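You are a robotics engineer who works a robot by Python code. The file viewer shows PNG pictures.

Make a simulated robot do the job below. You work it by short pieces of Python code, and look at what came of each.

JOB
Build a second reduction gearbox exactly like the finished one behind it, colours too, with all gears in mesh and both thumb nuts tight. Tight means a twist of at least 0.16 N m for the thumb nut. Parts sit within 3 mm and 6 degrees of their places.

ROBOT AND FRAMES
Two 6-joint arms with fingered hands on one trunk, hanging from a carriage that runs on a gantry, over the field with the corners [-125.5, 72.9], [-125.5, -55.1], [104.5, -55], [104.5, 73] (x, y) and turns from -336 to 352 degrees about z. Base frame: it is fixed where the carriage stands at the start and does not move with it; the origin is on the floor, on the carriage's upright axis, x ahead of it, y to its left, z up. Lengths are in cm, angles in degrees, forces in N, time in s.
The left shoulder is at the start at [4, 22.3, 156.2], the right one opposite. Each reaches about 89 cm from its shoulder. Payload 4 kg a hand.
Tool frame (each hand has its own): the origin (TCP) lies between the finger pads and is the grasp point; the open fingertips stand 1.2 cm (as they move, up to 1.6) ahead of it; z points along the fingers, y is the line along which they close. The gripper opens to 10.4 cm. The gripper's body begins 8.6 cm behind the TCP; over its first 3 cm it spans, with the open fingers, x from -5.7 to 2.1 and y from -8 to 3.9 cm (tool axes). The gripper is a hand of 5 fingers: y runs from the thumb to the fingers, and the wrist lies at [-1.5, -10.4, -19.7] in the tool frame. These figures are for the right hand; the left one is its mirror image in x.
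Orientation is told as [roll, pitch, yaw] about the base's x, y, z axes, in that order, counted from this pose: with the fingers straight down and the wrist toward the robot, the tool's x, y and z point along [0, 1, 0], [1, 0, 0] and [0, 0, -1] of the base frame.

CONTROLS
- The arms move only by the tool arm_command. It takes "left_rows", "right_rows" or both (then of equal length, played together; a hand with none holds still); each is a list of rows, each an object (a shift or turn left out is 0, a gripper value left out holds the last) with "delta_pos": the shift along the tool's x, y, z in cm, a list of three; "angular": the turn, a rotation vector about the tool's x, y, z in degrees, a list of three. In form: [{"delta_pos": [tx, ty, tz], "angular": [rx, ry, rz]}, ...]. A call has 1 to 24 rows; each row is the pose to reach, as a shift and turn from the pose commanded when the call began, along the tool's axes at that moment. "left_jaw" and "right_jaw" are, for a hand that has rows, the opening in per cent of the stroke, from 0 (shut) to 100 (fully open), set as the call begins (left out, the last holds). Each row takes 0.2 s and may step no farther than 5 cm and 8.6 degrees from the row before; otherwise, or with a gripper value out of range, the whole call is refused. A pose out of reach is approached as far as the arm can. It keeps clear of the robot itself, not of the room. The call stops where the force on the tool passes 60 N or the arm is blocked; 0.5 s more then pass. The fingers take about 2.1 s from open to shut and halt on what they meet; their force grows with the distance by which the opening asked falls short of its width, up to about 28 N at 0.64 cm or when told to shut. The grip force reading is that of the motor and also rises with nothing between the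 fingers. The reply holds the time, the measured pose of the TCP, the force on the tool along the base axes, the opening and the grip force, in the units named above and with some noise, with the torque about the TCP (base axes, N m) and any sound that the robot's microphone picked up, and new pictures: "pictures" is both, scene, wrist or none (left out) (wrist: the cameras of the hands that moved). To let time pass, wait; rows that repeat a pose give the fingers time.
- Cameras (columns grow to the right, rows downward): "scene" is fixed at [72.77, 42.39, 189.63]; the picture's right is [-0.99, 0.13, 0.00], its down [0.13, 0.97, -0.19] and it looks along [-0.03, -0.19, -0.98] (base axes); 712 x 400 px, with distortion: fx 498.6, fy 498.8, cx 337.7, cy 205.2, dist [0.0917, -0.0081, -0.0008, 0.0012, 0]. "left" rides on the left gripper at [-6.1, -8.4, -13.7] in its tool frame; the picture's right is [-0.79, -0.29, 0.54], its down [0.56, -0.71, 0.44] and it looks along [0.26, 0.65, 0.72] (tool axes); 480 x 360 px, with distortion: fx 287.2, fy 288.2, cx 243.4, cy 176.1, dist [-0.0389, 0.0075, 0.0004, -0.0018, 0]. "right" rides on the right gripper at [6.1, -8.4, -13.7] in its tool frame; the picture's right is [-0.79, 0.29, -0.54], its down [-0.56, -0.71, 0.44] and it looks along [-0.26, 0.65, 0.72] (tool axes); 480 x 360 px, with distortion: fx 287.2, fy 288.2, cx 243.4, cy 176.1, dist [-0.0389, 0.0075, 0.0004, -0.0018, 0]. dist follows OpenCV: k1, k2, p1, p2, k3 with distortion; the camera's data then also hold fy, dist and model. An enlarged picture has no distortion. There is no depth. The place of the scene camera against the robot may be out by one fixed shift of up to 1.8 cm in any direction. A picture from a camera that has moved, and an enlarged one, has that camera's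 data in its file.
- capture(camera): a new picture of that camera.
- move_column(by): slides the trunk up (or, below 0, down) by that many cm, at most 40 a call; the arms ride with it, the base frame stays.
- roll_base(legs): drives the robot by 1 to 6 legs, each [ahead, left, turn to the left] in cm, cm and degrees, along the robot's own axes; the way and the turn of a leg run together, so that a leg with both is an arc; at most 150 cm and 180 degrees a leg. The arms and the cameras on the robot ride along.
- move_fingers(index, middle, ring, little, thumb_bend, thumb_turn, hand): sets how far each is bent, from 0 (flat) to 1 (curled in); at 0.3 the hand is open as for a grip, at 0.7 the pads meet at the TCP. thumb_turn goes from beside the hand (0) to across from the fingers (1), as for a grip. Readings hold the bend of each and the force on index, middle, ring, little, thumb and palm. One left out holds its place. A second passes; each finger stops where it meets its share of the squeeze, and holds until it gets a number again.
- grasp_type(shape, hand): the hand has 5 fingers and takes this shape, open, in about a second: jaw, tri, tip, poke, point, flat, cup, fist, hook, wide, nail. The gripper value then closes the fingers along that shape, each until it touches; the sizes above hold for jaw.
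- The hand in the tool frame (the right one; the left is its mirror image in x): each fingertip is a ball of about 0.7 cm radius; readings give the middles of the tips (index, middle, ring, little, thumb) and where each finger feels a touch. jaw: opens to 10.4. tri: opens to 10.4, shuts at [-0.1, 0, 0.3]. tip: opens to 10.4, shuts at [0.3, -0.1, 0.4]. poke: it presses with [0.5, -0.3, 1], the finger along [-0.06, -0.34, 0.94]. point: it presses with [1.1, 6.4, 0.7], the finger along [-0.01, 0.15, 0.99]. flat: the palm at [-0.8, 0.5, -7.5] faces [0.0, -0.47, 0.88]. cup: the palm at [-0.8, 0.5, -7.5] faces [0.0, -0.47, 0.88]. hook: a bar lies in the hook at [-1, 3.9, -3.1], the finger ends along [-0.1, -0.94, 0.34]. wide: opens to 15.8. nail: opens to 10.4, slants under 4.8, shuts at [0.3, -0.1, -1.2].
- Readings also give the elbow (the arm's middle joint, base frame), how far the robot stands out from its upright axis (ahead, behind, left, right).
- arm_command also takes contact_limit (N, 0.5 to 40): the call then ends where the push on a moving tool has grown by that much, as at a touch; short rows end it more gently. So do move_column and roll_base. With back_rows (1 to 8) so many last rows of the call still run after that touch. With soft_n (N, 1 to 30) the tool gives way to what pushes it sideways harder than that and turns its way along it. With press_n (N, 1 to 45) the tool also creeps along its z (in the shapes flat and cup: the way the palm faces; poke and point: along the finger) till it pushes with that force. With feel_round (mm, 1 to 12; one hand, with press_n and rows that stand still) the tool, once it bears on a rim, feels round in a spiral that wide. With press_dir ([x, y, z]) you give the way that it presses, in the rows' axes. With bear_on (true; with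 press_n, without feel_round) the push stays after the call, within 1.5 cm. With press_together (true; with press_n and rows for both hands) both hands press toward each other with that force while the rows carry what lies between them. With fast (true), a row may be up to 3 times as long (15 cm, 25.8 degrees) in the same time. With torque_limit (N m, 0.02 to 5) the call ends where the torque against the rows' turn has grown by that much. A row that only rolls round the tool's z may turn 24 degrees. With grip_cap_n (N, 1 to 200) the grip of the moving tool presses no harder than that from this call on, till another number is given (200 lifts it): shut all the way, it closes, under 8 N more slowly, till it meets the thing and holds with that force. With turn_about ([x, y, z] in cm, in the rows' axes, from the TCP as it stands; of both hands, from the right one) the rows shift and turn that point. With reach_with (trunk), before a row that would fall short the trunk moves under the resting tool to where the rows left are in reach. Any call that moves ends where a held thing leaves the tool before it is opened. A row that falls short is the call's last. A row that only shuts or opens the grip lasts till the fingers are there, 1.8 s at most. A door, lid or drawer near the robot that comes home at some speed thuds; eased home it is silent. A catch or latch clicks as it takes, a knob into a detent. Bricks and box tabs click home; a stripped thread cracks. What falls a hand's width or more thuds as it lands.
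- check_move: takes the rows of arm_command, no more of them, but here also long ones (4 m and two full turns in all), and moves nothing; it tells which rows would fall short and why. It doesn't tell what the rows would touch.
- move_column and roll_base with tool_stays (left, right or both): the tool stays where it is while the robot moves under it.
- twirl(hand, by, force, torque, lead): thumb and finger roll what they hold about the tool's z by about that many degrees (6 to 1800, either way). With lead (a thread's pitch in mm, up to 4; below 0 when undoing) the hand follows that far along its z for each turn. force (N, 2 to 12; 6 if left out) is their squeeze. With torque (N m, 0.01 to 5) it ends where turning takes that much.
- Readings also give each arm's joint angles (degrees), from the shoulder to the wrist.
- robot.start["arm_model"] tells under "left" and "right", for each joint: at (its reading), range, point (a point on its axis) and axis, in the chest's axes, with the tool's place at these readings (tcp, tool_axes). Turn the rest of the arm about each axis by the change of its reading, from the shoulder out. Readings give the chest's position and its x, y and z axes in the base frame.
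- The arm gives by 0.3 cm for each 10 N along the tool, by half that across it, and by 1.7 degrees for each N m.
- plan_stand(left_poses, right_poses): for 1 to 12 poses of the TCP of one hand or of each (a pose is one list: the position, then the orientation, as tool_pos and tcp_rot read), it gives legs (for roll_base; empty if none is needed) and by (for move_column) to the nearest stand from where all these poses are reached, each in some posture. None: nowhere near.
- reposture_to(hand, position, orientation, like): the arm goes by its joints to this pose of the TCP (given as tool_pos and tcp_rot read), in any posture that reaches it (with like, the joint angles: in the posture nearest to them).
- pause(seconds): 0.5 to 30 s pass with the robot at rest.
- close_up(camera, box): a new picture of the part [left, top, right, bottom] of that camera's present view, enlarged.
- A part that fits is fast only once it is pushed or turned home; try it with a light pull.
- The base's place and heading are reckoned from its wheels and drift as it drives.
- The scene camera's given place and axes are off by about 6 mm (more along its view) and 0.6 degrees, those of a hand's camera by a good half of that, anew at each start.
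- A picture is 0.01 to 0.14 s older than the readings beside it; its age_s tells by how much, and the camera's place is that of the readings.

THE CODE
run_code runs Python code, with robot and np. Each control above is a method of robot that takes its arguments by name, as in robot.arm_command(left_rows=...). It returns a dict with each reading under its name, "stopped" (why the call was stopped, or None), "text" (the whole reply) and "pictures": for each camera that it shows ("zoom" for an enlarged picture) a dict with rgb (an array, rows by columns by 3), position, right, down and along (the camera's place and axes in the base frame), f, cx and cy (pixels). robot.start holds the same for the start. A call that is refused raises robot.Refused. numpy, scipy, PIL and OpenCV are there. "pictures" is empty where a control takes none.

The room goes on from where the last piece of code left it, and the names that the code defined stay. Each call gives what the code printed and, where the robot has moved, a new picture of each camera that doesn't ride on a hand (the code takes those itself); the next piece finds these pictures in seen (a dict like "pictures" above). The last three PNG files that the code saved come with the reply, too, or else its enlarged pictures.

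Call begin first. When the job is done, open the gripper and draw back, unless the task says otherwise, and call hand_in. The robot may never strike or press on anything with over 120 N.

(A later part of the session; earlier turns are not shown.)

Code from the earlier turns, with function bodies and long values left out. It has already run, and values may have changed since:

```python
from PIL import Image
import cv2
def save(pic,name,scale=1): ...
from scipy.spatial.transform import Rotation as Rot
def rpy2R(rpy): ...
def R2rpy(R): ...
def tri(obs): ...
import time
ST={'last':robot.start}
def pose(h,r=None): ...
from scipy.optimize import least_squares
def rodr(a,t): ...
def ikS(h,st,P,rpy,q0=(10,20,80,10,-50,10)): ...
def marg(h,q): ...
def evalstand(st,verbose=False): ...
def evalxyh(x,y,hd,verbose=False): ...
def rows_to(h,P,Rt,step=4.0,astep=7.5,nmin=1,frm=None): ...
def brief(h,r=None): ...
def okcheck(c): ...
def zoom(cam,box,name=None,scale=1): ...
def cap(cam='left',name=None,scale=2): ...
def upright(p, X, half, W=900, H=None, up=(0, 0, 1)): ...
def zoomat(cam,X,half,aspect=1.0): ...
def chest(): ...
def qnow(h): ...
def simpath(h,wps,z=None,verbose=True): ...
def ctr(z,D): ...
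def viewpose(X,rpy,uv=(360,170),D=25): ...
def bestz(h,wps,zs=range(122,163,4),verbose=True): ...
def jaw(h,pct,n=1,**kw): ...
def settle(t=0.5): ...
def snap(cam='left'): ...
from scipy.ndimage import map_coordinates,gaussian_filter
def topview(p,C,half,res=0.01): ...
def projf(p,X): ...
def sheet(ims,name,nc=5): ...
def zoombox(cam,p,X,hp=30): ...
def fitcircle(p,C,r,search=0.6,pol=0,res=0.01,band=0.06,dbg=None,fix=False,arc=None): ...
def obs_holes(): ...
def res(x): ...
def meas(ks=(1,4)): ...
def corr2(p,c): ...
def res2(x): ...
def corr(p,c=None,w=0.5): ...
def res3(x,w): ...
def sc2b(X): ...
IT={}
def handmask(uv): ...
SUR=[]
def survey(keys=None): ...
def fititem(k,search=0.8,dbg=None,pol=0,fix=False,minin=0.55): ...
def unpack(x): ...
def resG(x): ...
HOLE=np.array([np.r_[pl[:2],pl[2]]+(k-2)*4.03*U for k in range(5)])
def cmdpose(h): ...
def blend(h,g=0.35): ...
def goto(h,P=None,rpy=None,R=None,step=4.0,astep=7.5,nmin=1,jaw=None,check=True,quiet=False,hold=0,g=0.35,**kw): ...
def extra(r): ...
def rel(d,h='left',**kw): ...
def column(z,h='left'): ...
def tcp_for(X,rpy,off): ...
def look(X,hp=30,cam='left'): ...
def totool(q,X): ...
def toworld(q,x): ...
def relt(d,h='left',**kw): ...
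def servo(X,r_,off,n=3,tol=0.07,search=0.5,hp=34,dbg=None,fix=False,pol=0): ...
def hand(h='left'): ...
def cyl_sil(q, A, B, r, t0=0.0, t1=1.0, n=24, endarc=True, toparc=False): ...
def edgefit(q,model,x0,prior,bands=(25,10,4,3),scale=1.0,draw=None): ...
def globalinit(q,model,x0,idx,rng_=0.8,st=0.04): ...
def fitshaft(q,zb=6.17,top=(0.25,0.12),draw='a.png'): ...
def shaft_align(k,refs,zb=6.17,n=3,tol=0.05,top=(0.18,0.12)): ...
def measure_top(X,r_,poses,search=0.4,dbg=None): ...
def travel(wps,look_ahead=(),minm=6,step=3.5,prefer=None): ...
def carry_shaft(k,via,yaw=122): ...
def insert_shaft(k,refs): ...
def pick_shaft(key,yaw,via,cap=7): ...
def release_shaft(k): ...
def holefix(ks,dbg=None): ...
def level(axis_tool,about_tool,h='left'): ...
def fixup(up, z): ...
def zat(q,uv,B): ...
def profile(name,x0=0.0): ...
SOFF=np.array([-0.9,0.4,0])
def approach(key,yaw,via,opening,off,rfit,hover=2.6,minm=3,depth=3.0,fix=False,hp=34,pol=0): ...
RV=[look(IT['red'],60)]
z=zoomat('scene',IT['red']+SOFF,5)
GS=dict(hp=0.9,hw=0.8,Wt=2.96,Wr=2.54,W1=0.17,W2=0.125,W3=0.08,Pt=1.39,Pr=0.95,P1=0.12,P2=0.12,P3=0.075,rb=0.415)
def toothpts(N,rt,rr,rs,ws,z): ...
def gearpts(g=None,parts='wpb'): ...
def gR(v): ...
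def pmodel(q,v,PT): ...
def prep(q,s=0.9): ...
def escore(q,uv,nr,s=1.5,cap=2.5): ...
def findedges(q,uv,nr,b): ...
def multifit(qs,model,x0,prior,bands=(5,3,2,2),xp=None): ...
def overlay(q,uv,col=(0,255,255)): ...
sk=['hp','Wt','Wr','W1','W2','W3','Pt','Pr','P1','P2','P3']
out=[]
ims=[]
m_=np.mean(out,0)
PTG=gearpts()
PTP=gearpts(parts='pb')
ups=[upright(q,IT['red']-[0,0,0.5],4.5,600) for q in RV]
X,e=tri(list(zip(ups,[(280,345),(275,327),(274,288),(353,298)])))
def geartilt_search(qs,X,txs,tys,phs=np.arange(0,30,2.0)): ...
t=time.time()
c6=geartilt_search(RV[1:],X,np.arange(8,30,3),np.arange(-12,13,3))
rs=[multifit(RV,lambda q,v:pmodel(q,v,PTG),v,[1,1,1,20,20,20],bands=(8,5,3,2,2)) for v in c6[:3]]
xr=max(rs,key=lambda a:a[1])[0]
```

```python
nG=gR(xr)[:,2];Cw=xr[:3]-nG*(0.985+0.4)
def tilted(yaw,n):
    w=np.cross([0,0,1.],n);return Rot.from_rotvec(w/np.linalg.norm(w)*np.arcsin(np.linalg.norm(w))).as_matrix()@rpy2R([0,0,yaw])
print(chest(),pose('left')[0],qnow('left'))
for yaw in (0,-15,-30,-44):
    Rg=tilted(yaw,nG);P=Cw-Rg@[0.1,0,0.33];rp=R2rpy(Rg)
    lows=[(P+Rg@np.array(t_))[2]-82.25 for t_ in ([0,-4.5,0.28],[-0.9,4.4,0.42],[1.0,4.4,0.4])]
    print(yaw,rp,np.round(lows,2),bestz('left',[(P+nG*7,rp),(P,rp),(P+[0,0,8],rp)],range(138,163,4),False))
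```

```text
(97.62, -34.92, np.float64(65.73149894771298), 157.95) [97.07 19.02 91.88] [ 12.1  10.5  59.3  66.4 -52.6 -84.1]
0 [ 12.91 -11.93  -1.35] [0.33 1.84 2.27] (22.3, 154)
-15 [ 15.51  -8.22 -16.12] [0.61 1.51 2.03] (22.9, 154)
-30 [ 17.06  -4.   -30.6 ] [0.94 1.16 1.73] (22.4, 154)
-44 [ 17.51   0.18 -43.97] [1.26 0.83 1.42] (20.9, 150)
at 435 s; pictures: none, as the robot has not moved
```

```python
def gearfit(v0,hp=75,draw=None,search=0.3,phs=(0,),PT=None,q=None,prior=(1,1,1,20,20,20)):
    PT=PT or PTG;v0=np.array(v0,float);q=q or look(v0[:3]-gR(v0)[:,2]*0.9,hp);c=[]
    g=np.arange(-search,search+.001,0.06)
    for ph in phs:
        v=v0+[0,0,0,0,0,ph];uv,nr=pmodel(q,v,PT);Jx=(pmodel(q,v+[.1,0,0,0,0,0],PT)[0]-uv)/.1;Jy=(pmodel(q,v+[0,.1,0,0,0,0],PT)[0]-uv)/.1
        c+=[(escore(q,uv+a*Jx+b*Jy,nr),a,b,ph) for a in g for b in g]
    c.sort(reverse=True);rs=[];seen_=[]
    for s_,a,b,ph in c:
        if any(abs(a-a2)<0.1 and abs(b-b2)<0.1 and abs(ph-p2)<2.6 for a2,b2,p2 in seen_): continue
        seen_.append((a,b,ph));rs.append(multifit([q],lambda q,v:pmodel(q,v,PT),v0+[a,b,0,0,0,ph],prior,bands=(7,5,3,2,2)))
        if len(rs)>=3: break
    x,n=max(rs,key=lambda a:a[1])
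    if draw: Image.fromarray(overlay(q,pmodel(q,x,PT)[0])).save(draw)
    print(' gear',x,'n',n,'tool c',totool(q,x[:3]),'axis',q['Rt'].T@-gR(x)[:,2]);return x,n,q
column(152);jaw('left',68)
Rg=tilted(-34,nG);P=Cw-Rg@[0.1,0,0.33]
goto('left',P+nG*8,R=Rg,quiet=True);goto('left',P+nG*3.2,R=Rg)
for i in range(3):
    settle();x,n,q=gearfit(xr,draw='a.png');t=totool(q,x[:3]-gR(x)[:,2]*1.385);e=t-[0.1,0,0.33];print(e)
    if np.linalg.norm(e[:2])<0.1: break
    relt([e[0],e[1],0],quiet=True)
r=relt([0,0,e[2]-0.6],step=0.5,contact_limit=3);r=relt([0,0,0.6],step=0.1,contact_limit=2.6);settle();hand()
x,n,q=gearfit(xr,draw='b.png',hp=90)
```

```text
left pos [103.58, 13.16, 86.98] rot [17.3, -2.7, -34.6] F [0.1, 0.3, -0.4] w 7.02 g 0.0 ff [0.1, 0.1, 0.0, 0.1, 0.0, 0.1] stop None
 gear [103.94  13.76  84.77  12.9  -12.07   3.66] n 296 tool c [-0.04 -0.29  2.32] axis [ 0. -0.  1.]
[-0.14 -0.29  3.38]
 gear [103.92  13.81  84.89  12.98 -12.19   3.66] n 305 tool c [0.11 0.12 2.2 ] axis [0. 0. 1.]
[0.01 0.12 3.26]
 gear [103.88  13.85  84.76  12.98 -12.01   3.66] n 303 tool c [ 0.16 -0.03  2.19] axis [ 0. -0.  1.]
[ 0.06 -0.03  3.25]
left pos [103.97, 13.78, 84.22] rot [17.5, -2.6, -34.6] F [-0.2, -0.5, -0.1] w 7.02 g 0.1 ff [0.0, 0.1, 0.1, 0.0, 0.0, 0.0] stop None
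left pos [104.17, 13.98, 83.75] rot [17.3, -2.6, -34.4] F [0.0, -0.5, 0.5] w 7.02 g 0.1 ff [0.0, 0.0, 0.0, 0.1, 0.4, 0.1] stop stopped in row 7 (left hand): the force on the tool changed by as much as was asked; the commanded pose now lies on the row's line, as far along as the tool got
tips [[-0.87, 4.32, 0.36], [1.04, 4.27, 0.36]] [-0.01, -4.39, 0.34] touch [None, None, None, None, [-0.38, -4.91, 1.18]] ff [0.0, 0.0, 0.0, 0.0, 0.9, 0.0] F [-0.01, 0.22, 0.66]
 gear [103.99  13.76  84.73  13.55 -11.68   3.79] n 243 tool c [ 0.06 -0.09 -1.04] axis [ 0.   -0.01  1.  ]
at 448 s; pictures: scene, a.png, b.png
```

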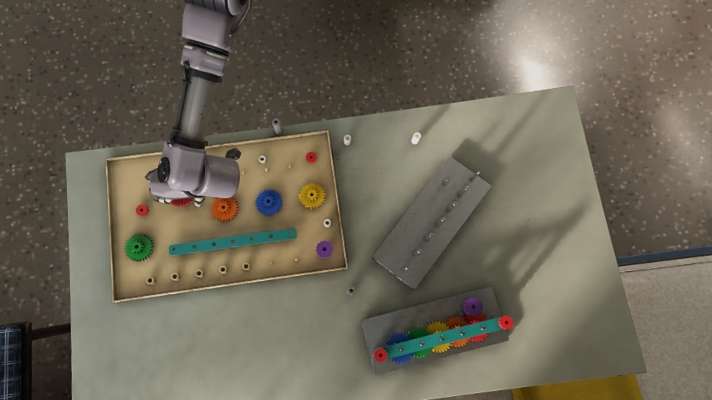

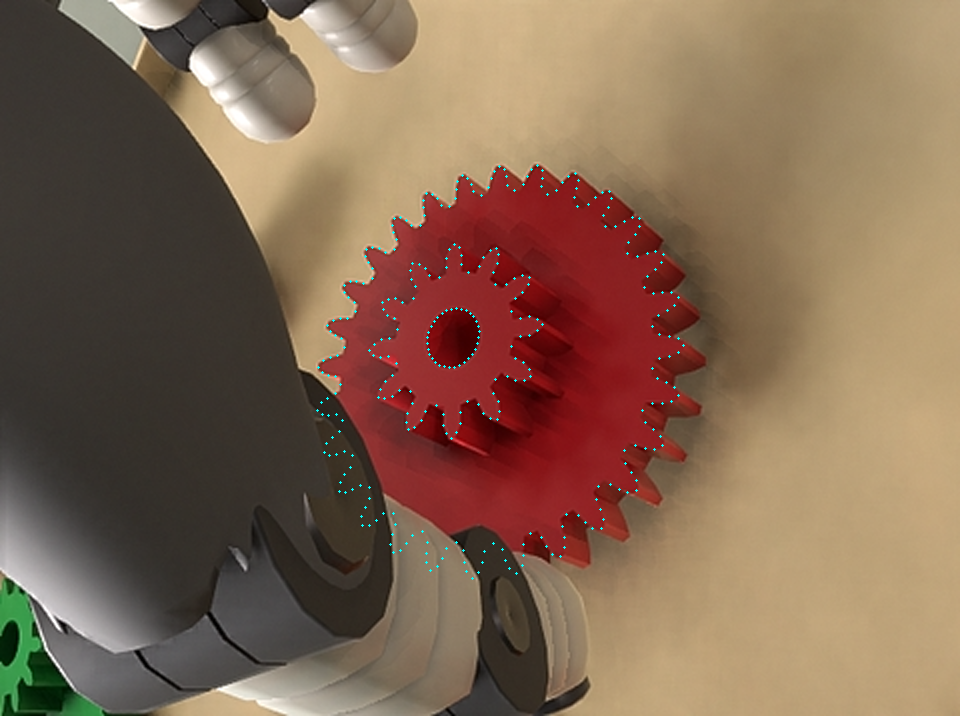

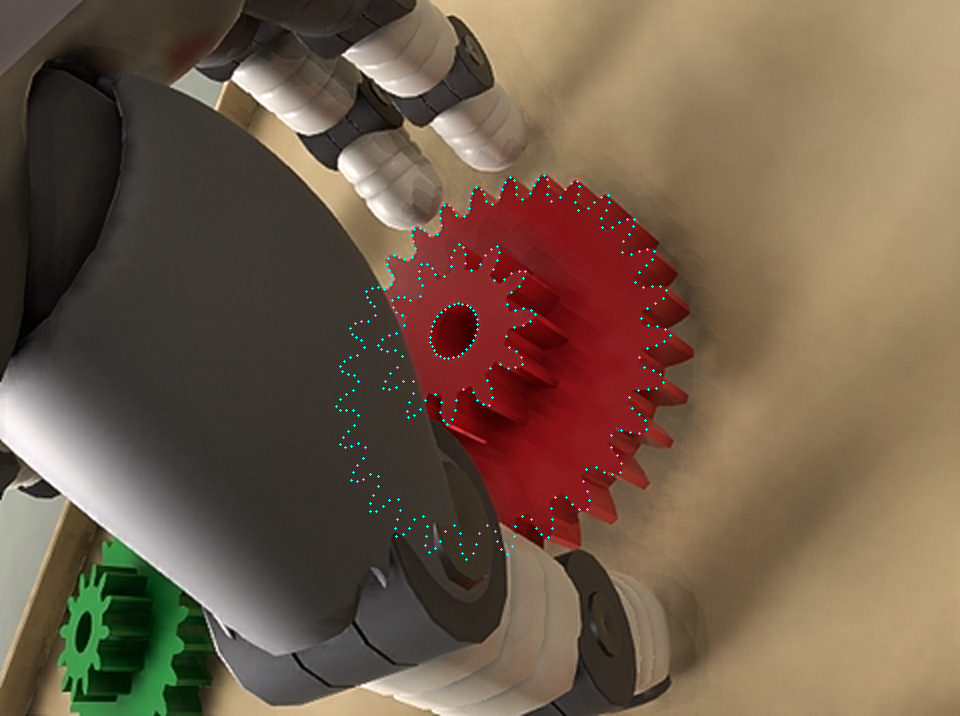

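```python
jaw('left',0,grip_cap_n=9);settle(1);hand();brief('left')
rel([0,0,0.7],step=0.2);settle(1);hand()
def inhand(q):
    return None
x,n,q=gearfit(x+[0,0,0.7,0,0,0],draw='a.png',hp=90,phs=(-4,-2,0,2,4))
settle(3);hand();x,n,q=gearfit(x,hp=90,search=0.06)
```

```text
tips [[-0.76, 3.14, 0.43], [1.03, 3.11, 0.36]] [-0.03, -3.66, 0.31] touch [[-0.7, 2.71, 0.43], [0.66, 2.74, 0.4], None, None, [0.04, -3.31, 0.38]] ff [4.1, 4.7, 0.0, 0.1, 9.7, 0.1] F [-0.5, -0.23, 1.34]
left pos [104.14, 13.97, 83.77] rot [17.5, -2.5, -34.5] F [-0.5, -0.23, 1.34] w 5.23 g 8.6 ff [4.1, 4.7, 0.0, 0.1, 9.7, 0.1] stop None
left pos [104.05, 14.08, 84.44] rot [17.6, -2.7, -34.4] F [0.9, -0.1, -0.5] w 5.23 g 8.9 ff [4.1, 4.4, 0.0, 0.1, 8.4, 0.0] stop None
tips [[-0.76, 3.14, 0.43], [1.03, 3.11, 0.36]] [-0.03, -3.66, 0.31] touch [[-0.63, 2.7, 0.37], [0.75, 2.65, 0.36], None, None, [0.01, -3.04, 0.31]] ff [4.2, 4.4, 0.1, 0.0, 8.3, 0.0] F [0.05, 0.07, -0.38]
 gear [103.71  13.78  85.39  11.22 -10.53   4.15] n 239 tool c [-0.04 -0.22 -1.05] axis [-0.04 -0.01  1.  ]
tips [[-0.76, 3.14, 0.43], [1.03, 3.11, 0.36]] [-0.03, -3.66, 0.31] touch [[-0.77, 2.75, 0.36], [0.74, 2.74, 0.41], None, None, [-0.01, -3.11, 0.34]] ff [4.2, 4.5, 0.1, 0.0, 8.3, 0.0] F [0.16, 0.26, -0.2]
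 gear [103.71  13.78  85.38  11.17 -10.56   4.1 ] n 241 tool c [-0.04 -0.21 -1.04] axis [-0.04 -0.    1.  ]
at 455 s; pictures: scene, a.png
```

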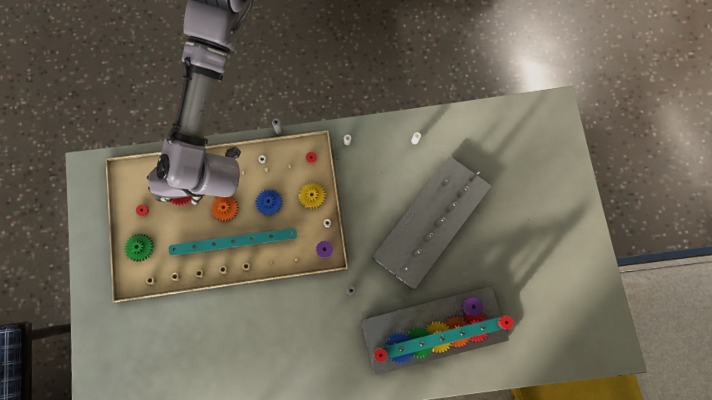

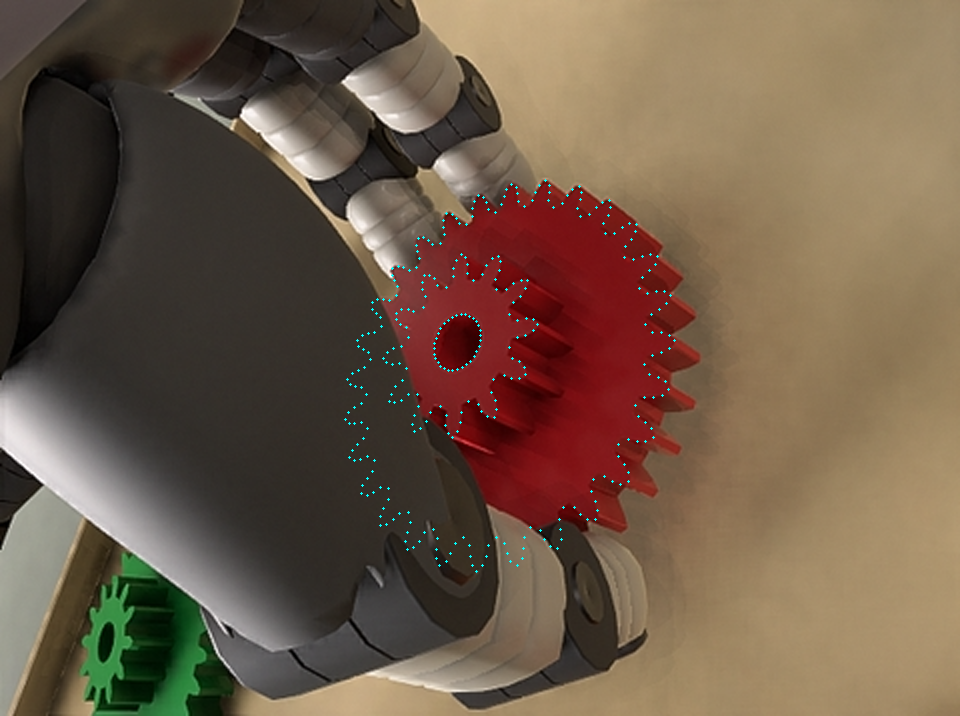

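```python
GH={}
def setGH(x,q): GH['c']=totool(q,x[:3]);GH['R']=q['Rt'].T@gR(x)
def R2v(c,R):
    n=R[:,2];w=np.cross([0,0,1.],n);s=np.linalg.norm(w);w=w/max(s,1e-9)*np.arcsin(s);Rz=Rot.from_rotvec(-w).as_matrix()@R
    return np.r_[c,np.degrees(w[:2]),np.degrees(np.arctan2(Rz[1,0],Rz[0,0]))]
def heldgear(draw=None,search=0.12,phs=(0,)):
    q0=corr(snap());v=R2v(toworld(q0,GH['c']),q0['Rt']@GH['R']);x,n,q=gearfit(v,hp=85,draw=draw,search=search,phs=phs)
    if n>120: setGH(x,q)
    else: raise RuntimeError('poor gear fit')
    return x,q
def levelR(yaw,axis_tool):
    R=rpy2R([0,0,yaw]);a=R@np.array(axis_tool,float);a/=np.linalg.norm(a);w=np.cross(a,[0,0,-1.]);s=np.linalg.norm(w)
    return Rot.from_rotvec(w/max(s,1e-9)*np.arcsin(s)).as_matrix()@R
def gearbottom(): return GH['c']-GH['R'][:,2]*1.79
def seetops(keys,dbg=None):
    o={}
    for k in keys:
        X=IT[k];q=look(X);W,rr,inl=fitcircle(q,X,{'stA':0.19,'stB':0.19,'pin':0.295}.get(k,0.273),search=0.4,fix=True,dbg=dbg)
        if inl>0.7: o[k]=W-X
    print(' tops',{k:v[:2].round(2).tolist() for k,v in o.items()});return o
setGH(x,q)
rel([0,0,6],step=1.5,quiet=True)
Rp=levelR(97,-GH['R'][:,2]);rp=R2rpy(Rp);print(rp)
Pa=IT['t0']+[0,0,0.8]-Rp@gearbottom()
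side=Rp@np.array([4.2,-0.5,0]);side[2]=0
travel([([98,17,95],[0,0,20]),([85,20,96],[0,0,70]),([62,22,96],[0,0,97]),(np.r_[Pa[:2]+side[:2],95.5],rp),(Pa+side+[0,0,0.8],rp)],[(Pa,rp),(Pa-[0,0,7],rp)],step=3)
settle();hand();x,q=heldgear('a.png');dbg=[];o=seetops(['t0','t1','t2','t3'],dbg);sheet(dbg,'b.png');save(snap(),'c.png',2)
```

```text
[ 2.25 -0.26 96.99]
 trunk 150 margin 18.4
left pos [40.26, 21.79, 92.97] rot [2.4, -0.3, 97.1] F [0.2, 0.6, -0.3] w 5.18 g 9.2 ff [4.0, 5.6, 0.0, 0.1, 8.0, 0.1] stop None
tips [[-0.76, 3.14, 0.43], [0.99, 3.02, 0.47]] [-0.03, -3.66, 0.31] touch [[-0.68, 2.7, 0.39], [0.8, 2.7, 0.37], None, None, [0.02, -3.11, 0.34]] ff [4.0, 5.5, 0.0, 0.0, 8.0, 0.1] F [-0.11, -0.08, -0.5]
 gear [ 40.5   21.64  93.91  -0.58   3.4  134.77] n 246 tool c [-0.16 -0.2  -1.  ] axis [ 0.02 -0.01  1.  ]
 tops {'t0': [-0.02, -0.03], 't1': [-0.03, -0.04]}
at 466 s; pictures: scene, a.png, b.png, c.png
```

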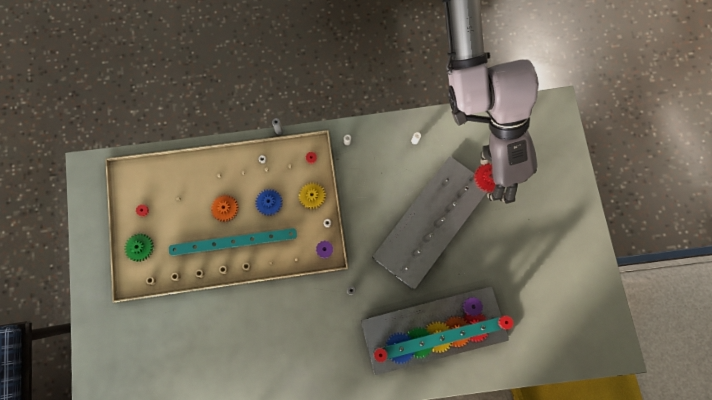

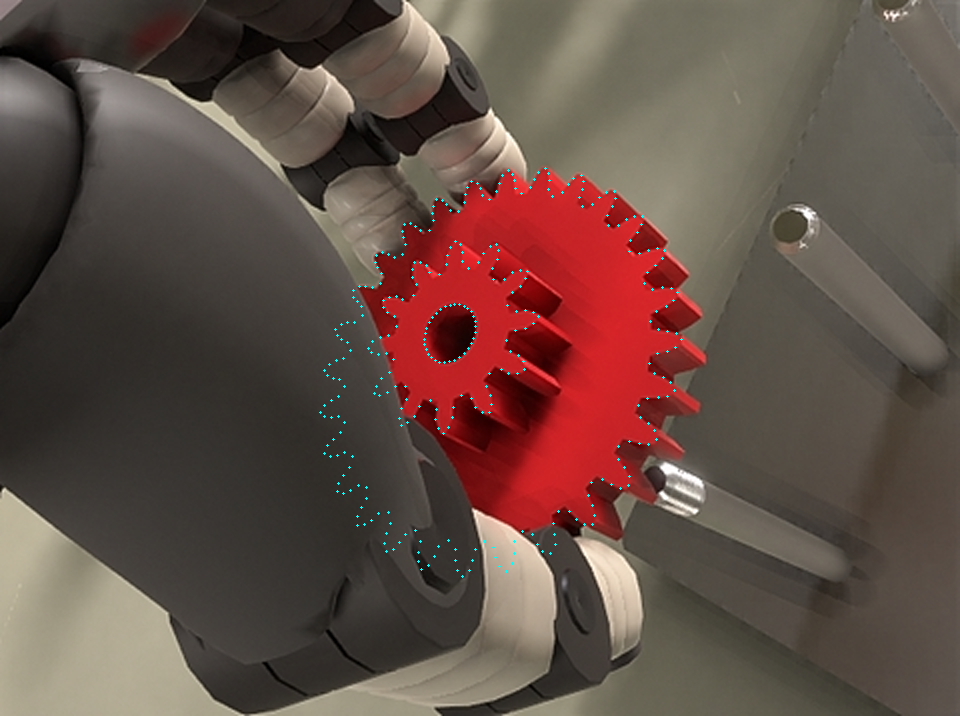

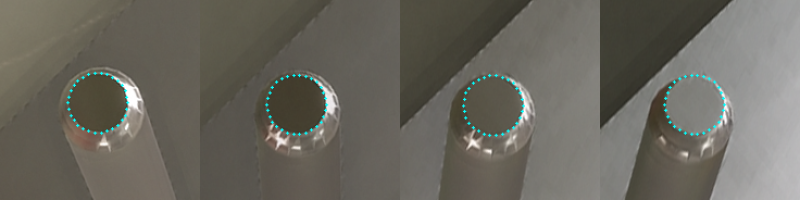

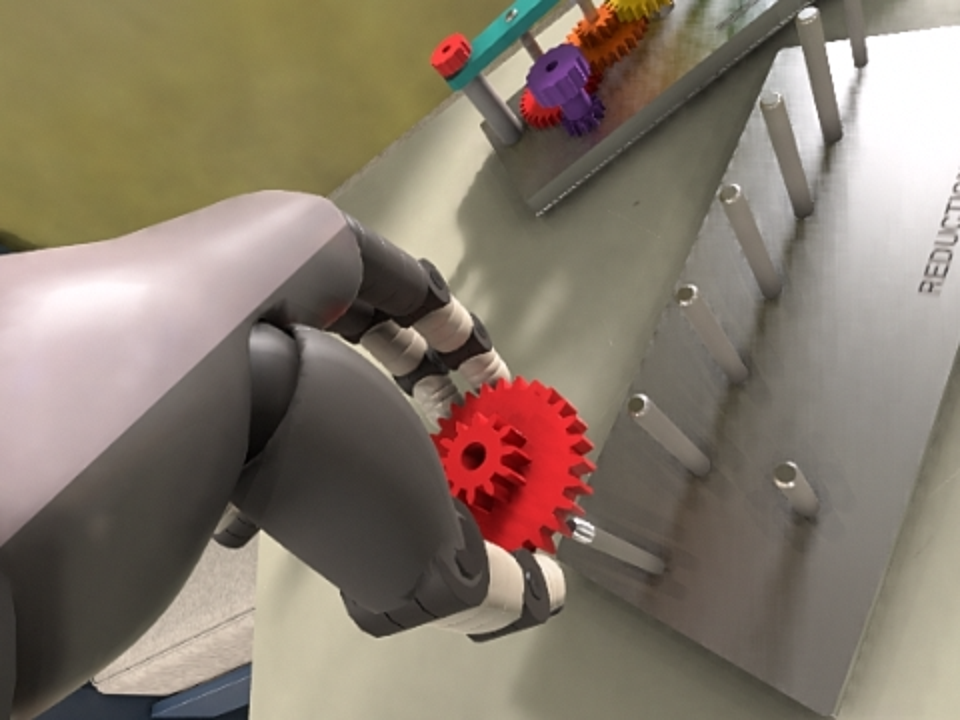

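```python
def gear_over(tk,refs,rel0=np.zeros(3),gap=0.4,n=5,tol=0.07,yaw=97,dphi=None):
    for i in range(n):
        settle();x,q=heldgear('a.png');o=seetops(refs)
        if not o: raise RuntimeError('no ref')
        T=IT[tk]+np.mean(list(o.values()),0)+rel0;B=toworld(q,gearbottom());e=T+[0,0,gap]-B;tilt=np.hypot(x[3],x[4]);print(' err',e,'tilt %.1f'%tilt)
        if np.linalg.norm(e[:2])<tol and abs(e[2])<0.2 and tilt<1.2: break
        if i==n-1: break
        pc,Rc=cmdpose('left');Rn=Rc if tilt<0.8 else Rot.from_rotvec(-np.radians([x[3],x[4],0])).as_matrix()@Rc
        if np.linalg.norm(e[:2])>1: e[2]=min(0,e[2]+0.5)
        goto('left',pc+Rc@gearbottom()+e-Rn@gearbottom(),R=Rn,step=1.0,astep=2,g=0,quiet=True,check=False)
    return e,x
e,x=gear_over('t0',['t1','t2'])
r=rel([e[0],e[1],e[2]-0.4-0.9],step=0.08,contact_limit=2.4);settle();hand();x,q=heldgear('b.png');print(toworld(q,gearbottom())-IT['t0'])
```

```text
gear [ 40.5   21.64  93.93  -0.55   3.31 134.74] n 255 tool c [-0.16 -0.21 -1.01] axis [ 0.02 -0.01  1.  ]
 tops {'t1': [-0.03, -0.04]}
 err [ 4.23  1.02 -1.2 ] tilt 3.4
 gear [ 45.02  22.63  93.25   0.05  -0.1  134.61] n 247 tool c [-0.15 -0.2  -0.98] axis [ 0.02 -0.01  1.  ]
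 tops {'t1': [0.18, -0.03], 't2': [0.15, -0.05]}
 err [-0.2   0.01 -0.51] tilt 0.1
 gear [ 44.63  22.73  92.78   0.02  -0.07 134.63] n 247 tool c [-0.15 -0.2  -0.99] axis [ 0.02 -0.01  1.  ]
 tops {'t1': [-0.0, 0.03], 't2': [-0.04, 0.01]}
 err [-0.   -0.04 -0.04] tilt 0.1
left pos [44.41, 22.77, 90.47] rot [-1.0, -0.4, 97.0] F [-0.5, 0.2, 1.0] w 5.18 g 9.1 ff [4.1, 5.6, 0.0, 0.0, 8.1, 0.1] stop None
tips [[-0.76, 3.14, 0.43], [0.99, 3.02, 0.47]] [-0.03, -3.66, 0.31] touch [[-0.7, 2.69, 0.41], [0.81, 2.73, 0.46], None, None, [-0.02, -3.05, 0.3]] ff [4.0, 5.6, 0.1, 0.0, 8.0, 0.1] F [0.26, 0.01, 0.24]
 gear [ 44.59  22.66  91.42   0.08  -0.03 134.57] n 244 tool c [-0.15 -0.19 -0.97] axis [ 0.02 -0.01  1.  ]
[-0.06 -0.01 -0.92]
at 474 s; pictures: scene, a.png, b.png
```

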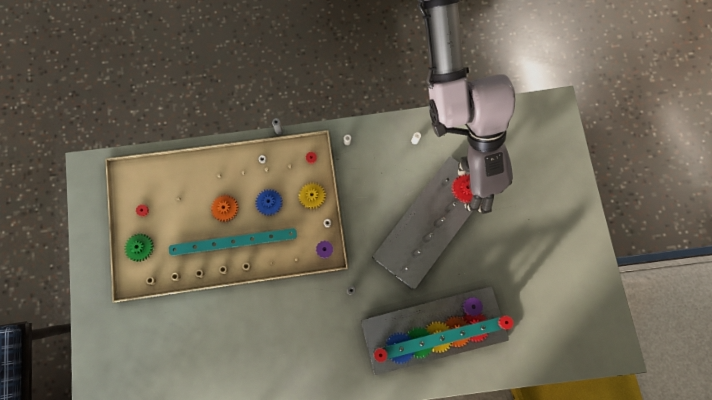

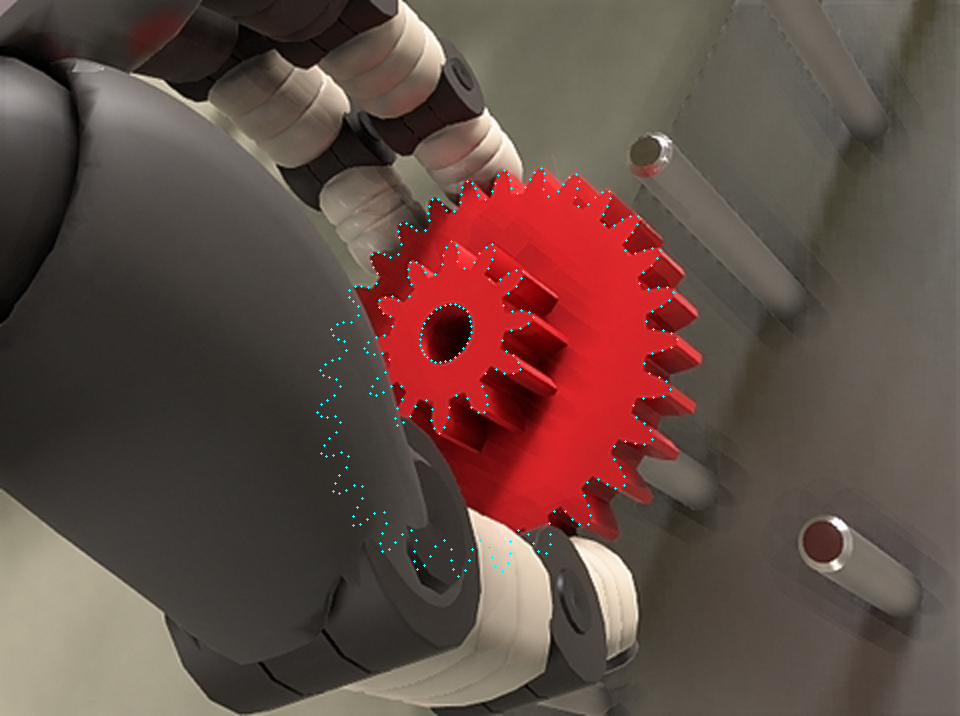

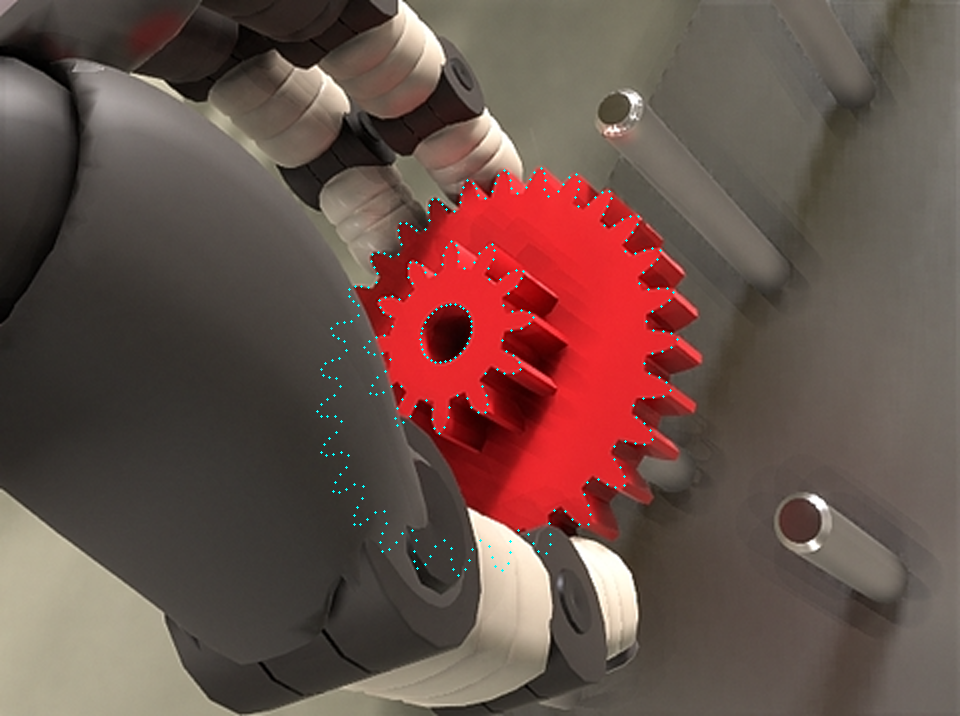

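```python
def slide(dz,lim=4,step=0.25):
    z0=pose('left')[0][2];tgt=z0-dz
    for i in range(4):
        d=pose('left')[0][2]-tgt
        if d<0.1: break
        r=rel([0,0,-d],step=step,contact_limit=lim);settle();hand()
        if not r['stopped']: break
        F=np.array(ST['last']['left_mean force'])
        if np.linalg.norm(F)>1.2: break
    return r
r=slide(5.5);x,q=heldgear('b.png');print('bottom z',toworld(q,gearbottom())-HOLE[0]);save(snap(),'a.png',2)
```

```text
left pos [44.35, 22.77, 85.17] rot [-1.0, -0.3, 97.1] F [-1.6, 0.9, 0.5] w 5.1 g 9.2 ff [4.3, 6.3, 0.0, 0.0, 8.9, 0.0] stop stopped in row 23 (left hand): the force on the tool changed by as much as was asked; the commanded pose now lies on the row's line, as far along as the tool got
tips [[-0.77, 3.13, 0.37], [0.94, 2.97, 0.27]] [-0.02, -3.63, 0.33] touch [[-0.85, 2.83, 0.43], [0.81, 2.59, 0.3], None, None, [-0.09, -3.06, 0.31]] ff [4.3, 5.7, 0.0, 0.0, 8.9, 0.0] F [-1.33, 0.21, 0.05]
 gear [ 44.74  22.69  86.17  -0.16   1.42 137.55] n 240 tool c [-0.35 -0.21 -0.97] axis [ 0.04 -0.01  1.  ]
bottom z [-0.    0.02  0.35]
at 480 s; pictures: scene, b.png, a.png
```

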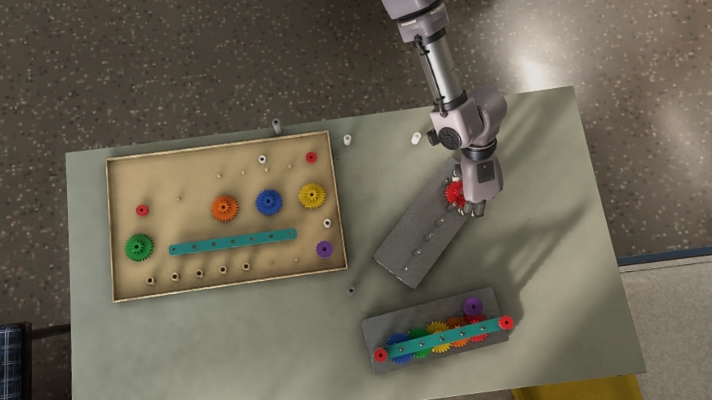

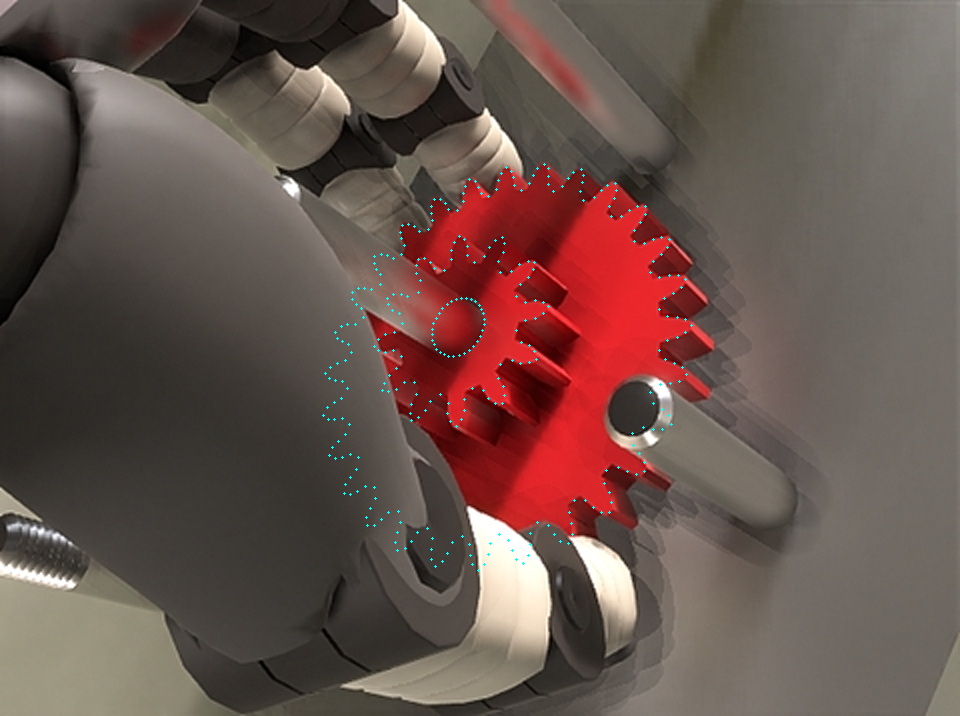

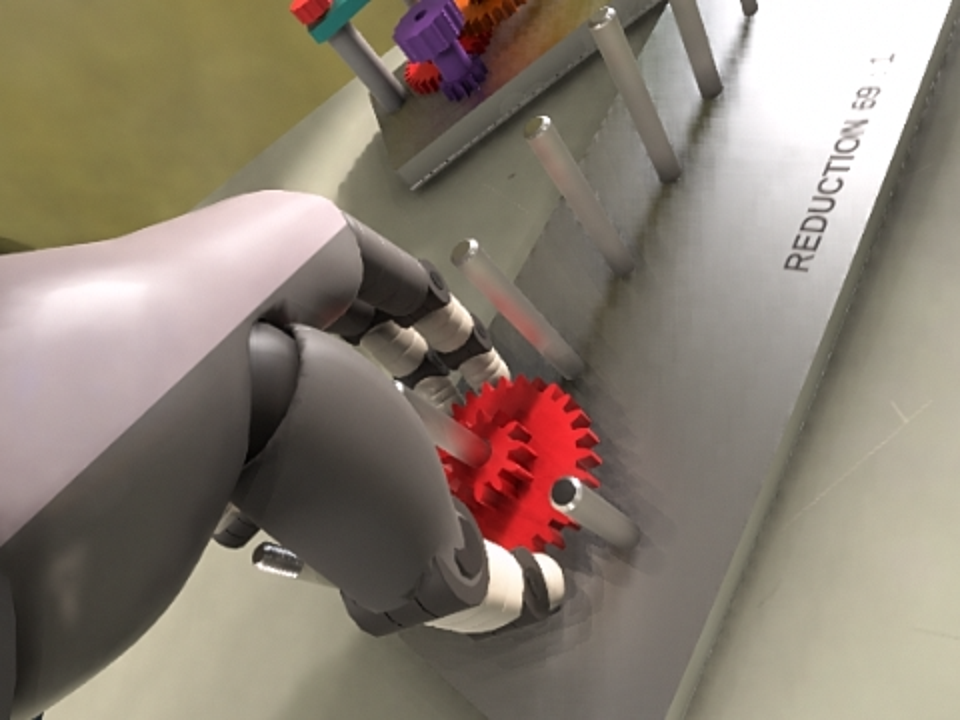

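```python
rel([0.15,0,0.1],quiet=True);r=jaw('left',64);extra(r);settle();hand()
rel([0,0,9],step=0.8,contact_limit=5)
rel([-2.5,-2.5,0],quiet=True);settle()
GP={}
x,n,q=gearfit(np.r_[HOLE[0]+[0,0,1.8],0,0,x[5]],hp=60,draw='a.png',phs=np.arange(-6,7,2));GP['red']=x
```

```text
tips [[-0.9, 3.99, 0.37], [1.06, 4.05, 0.42]] [0.0, -4.19, 0.25] touch None ff [0.0, 0.0, 0.1, 0.0, 0.0, 0.1] F [-0.06, 0.15, 0.05]
left pos [44.36, 22.93, 94.27] rot [-1.1, -0.4, 97.1] F [-0.9, 0.9, 0.0] w 6.81 g 0.0 ff [0.0, 0.1, 0.1, 0.0, 0.0, 0.1] stop None
 gear [ 44.66  22.78  85.68  -0.04   0.32 130.21] n 317 tool c [-2.69  1.68  8.65] axis [ 0.02 -0.01  1.  ]
at 488 s; pictures: scene, a.png
```

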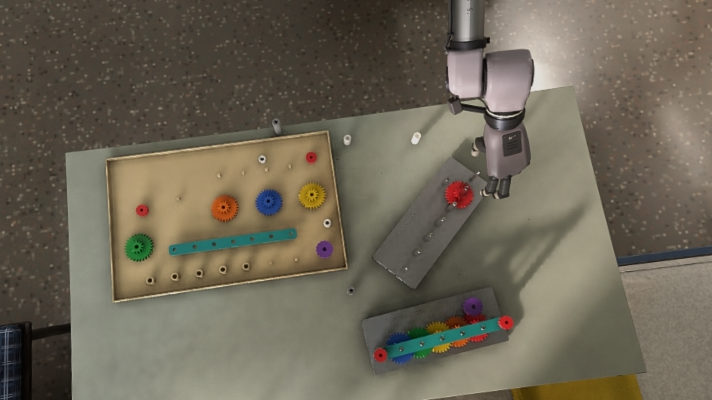

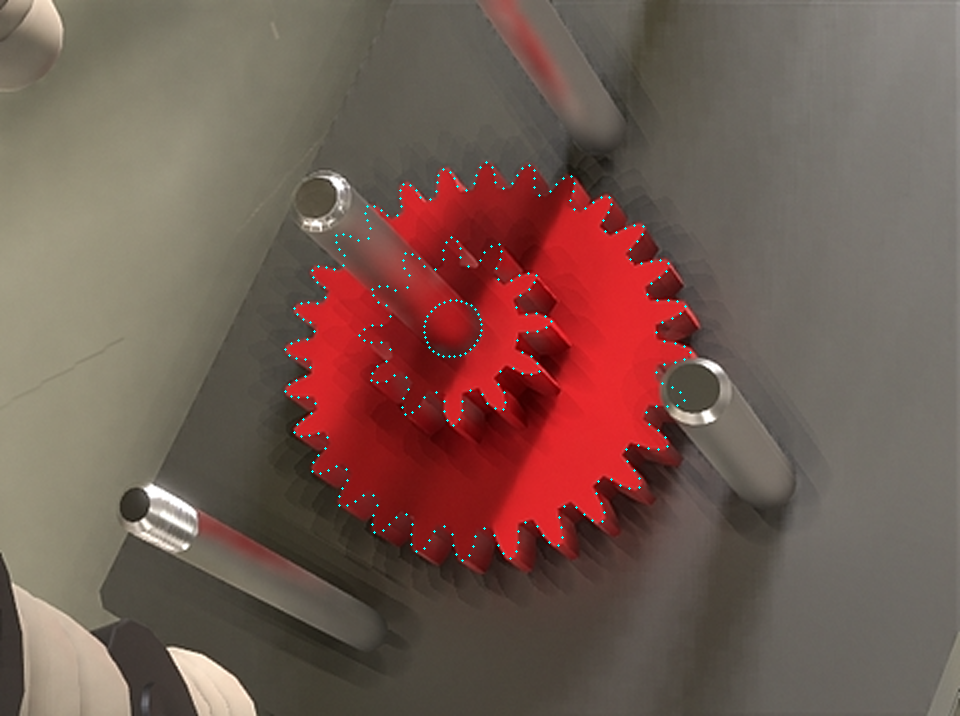

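```python
rel([0,0,2],quiet=True)
W,t=approach('pil1',88,[([60,15,97],[0,0,100])],30,[0.17,0.05],0.33,hover=2.6,depth=3.8,hp=36,minm=5)
save(look(IT['pil1']-[0,0,1.5],70),'a.png',2)
```

```text
left pos [82.0, 2.17, 90.1] rot [-0.3, 0.1, 88.2] F [-0.7, 0.4, -0.9] w 3.07 g 0.1 ff [0.1, 0.0, 0.1, 0.0, 0.1, 0.0] stop None
 servo [81.69  2.13 87.44] r 0.35 1.0 tool [ 0.28 -0.04  2.71]
 servo [81.64  2.05 87.44] r 0.34 1.0 tool [0.14 0.01 2.65]
at 496 s; pictures: scene, c.png, a.png
```

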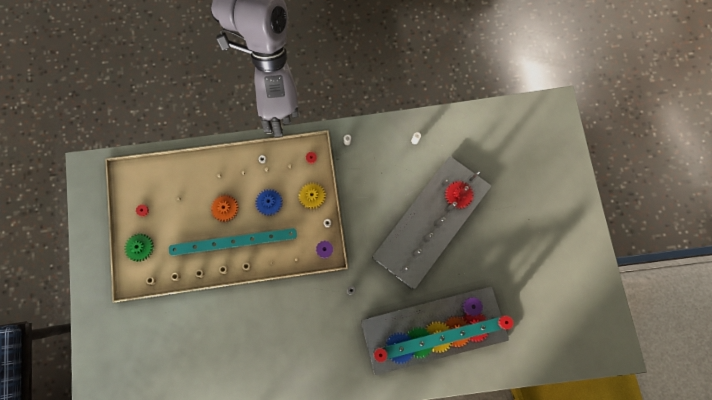

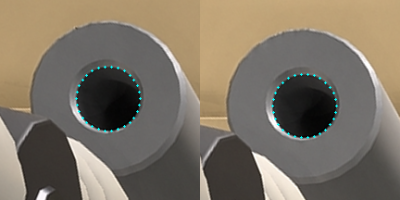

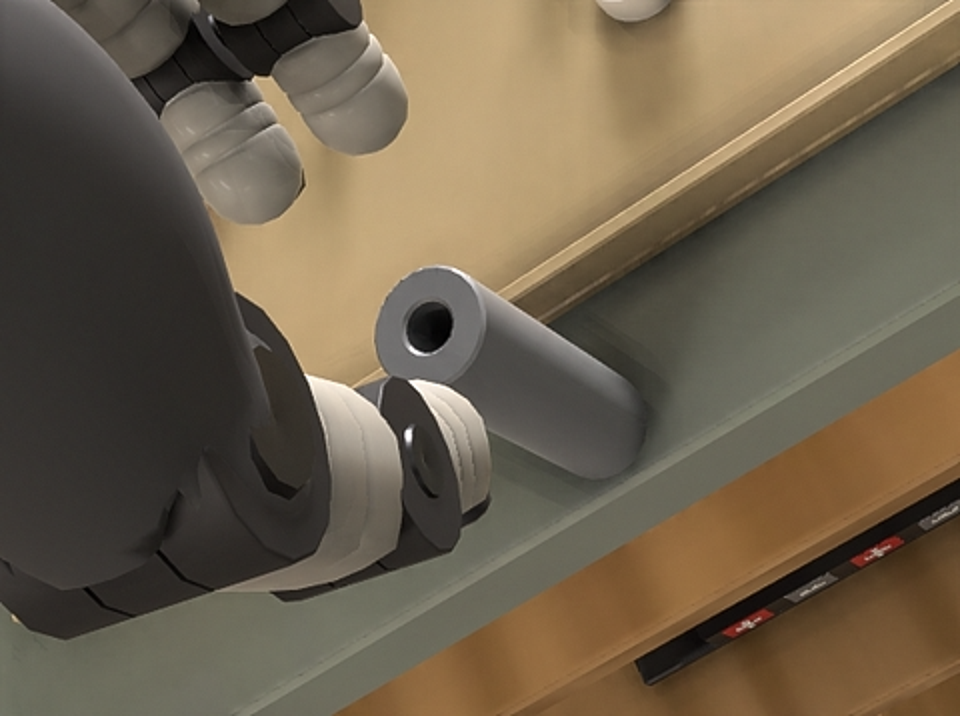

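```python
q=look(IT['pil1']-[0,0,2.5],50)
mdl=lambda q,v:cyl_sil(q,np.array([v[0],v[1],v[2]]),np.array([v[0],v[1],82.05]),v[3],0.02,0.98,toparc=True)
xp,n=multifit([q],mdl,[W[0],W[1],87.38,0.85],[1,1,1,1],bands=(8,5,3,2));print(xp,n);Image.fromarray(overlay(q,mdl(q,xp)[0])).save('b.png')
relt([0,-0.08,t[2]+1.2],step=0.8,contact_limit=3);settle();hand()
q=look(IT['pil1'],40);W,rr,inl=fitcircle(q,IT['pil1'],0.34,search=0.4);print(W,totool(q,W),inl)
save(look(IT['pil1']-[0,0,1.5],60),'a.png',2)
```

```text
[81.66  2.01 87.48  0.85] 82
left pos [81.69, 2.04, 86.3] rot [-0.3, 0.1, 88.2] F [0.0, 0.2, 0.1] w 3.07 g 0.2 ff [0.0, 0.1, 0.1, 0.0, 0.1, 0.0] stop None
tips [[-0.82, 2.21, 0.33], [0.95, 2.32, 0.35]] [-0.08, -2.34, 0.29] touch None ff [0.0, 0.0, 0.0, 0.0, 0.1, 0.0] F [-0.22, -0.38, 0.13]
[81.6   2.16 87.44] [ 0.08  0.16 -1.13] 1.0
at 498 s; pictures: scene, b.png, a.png
```

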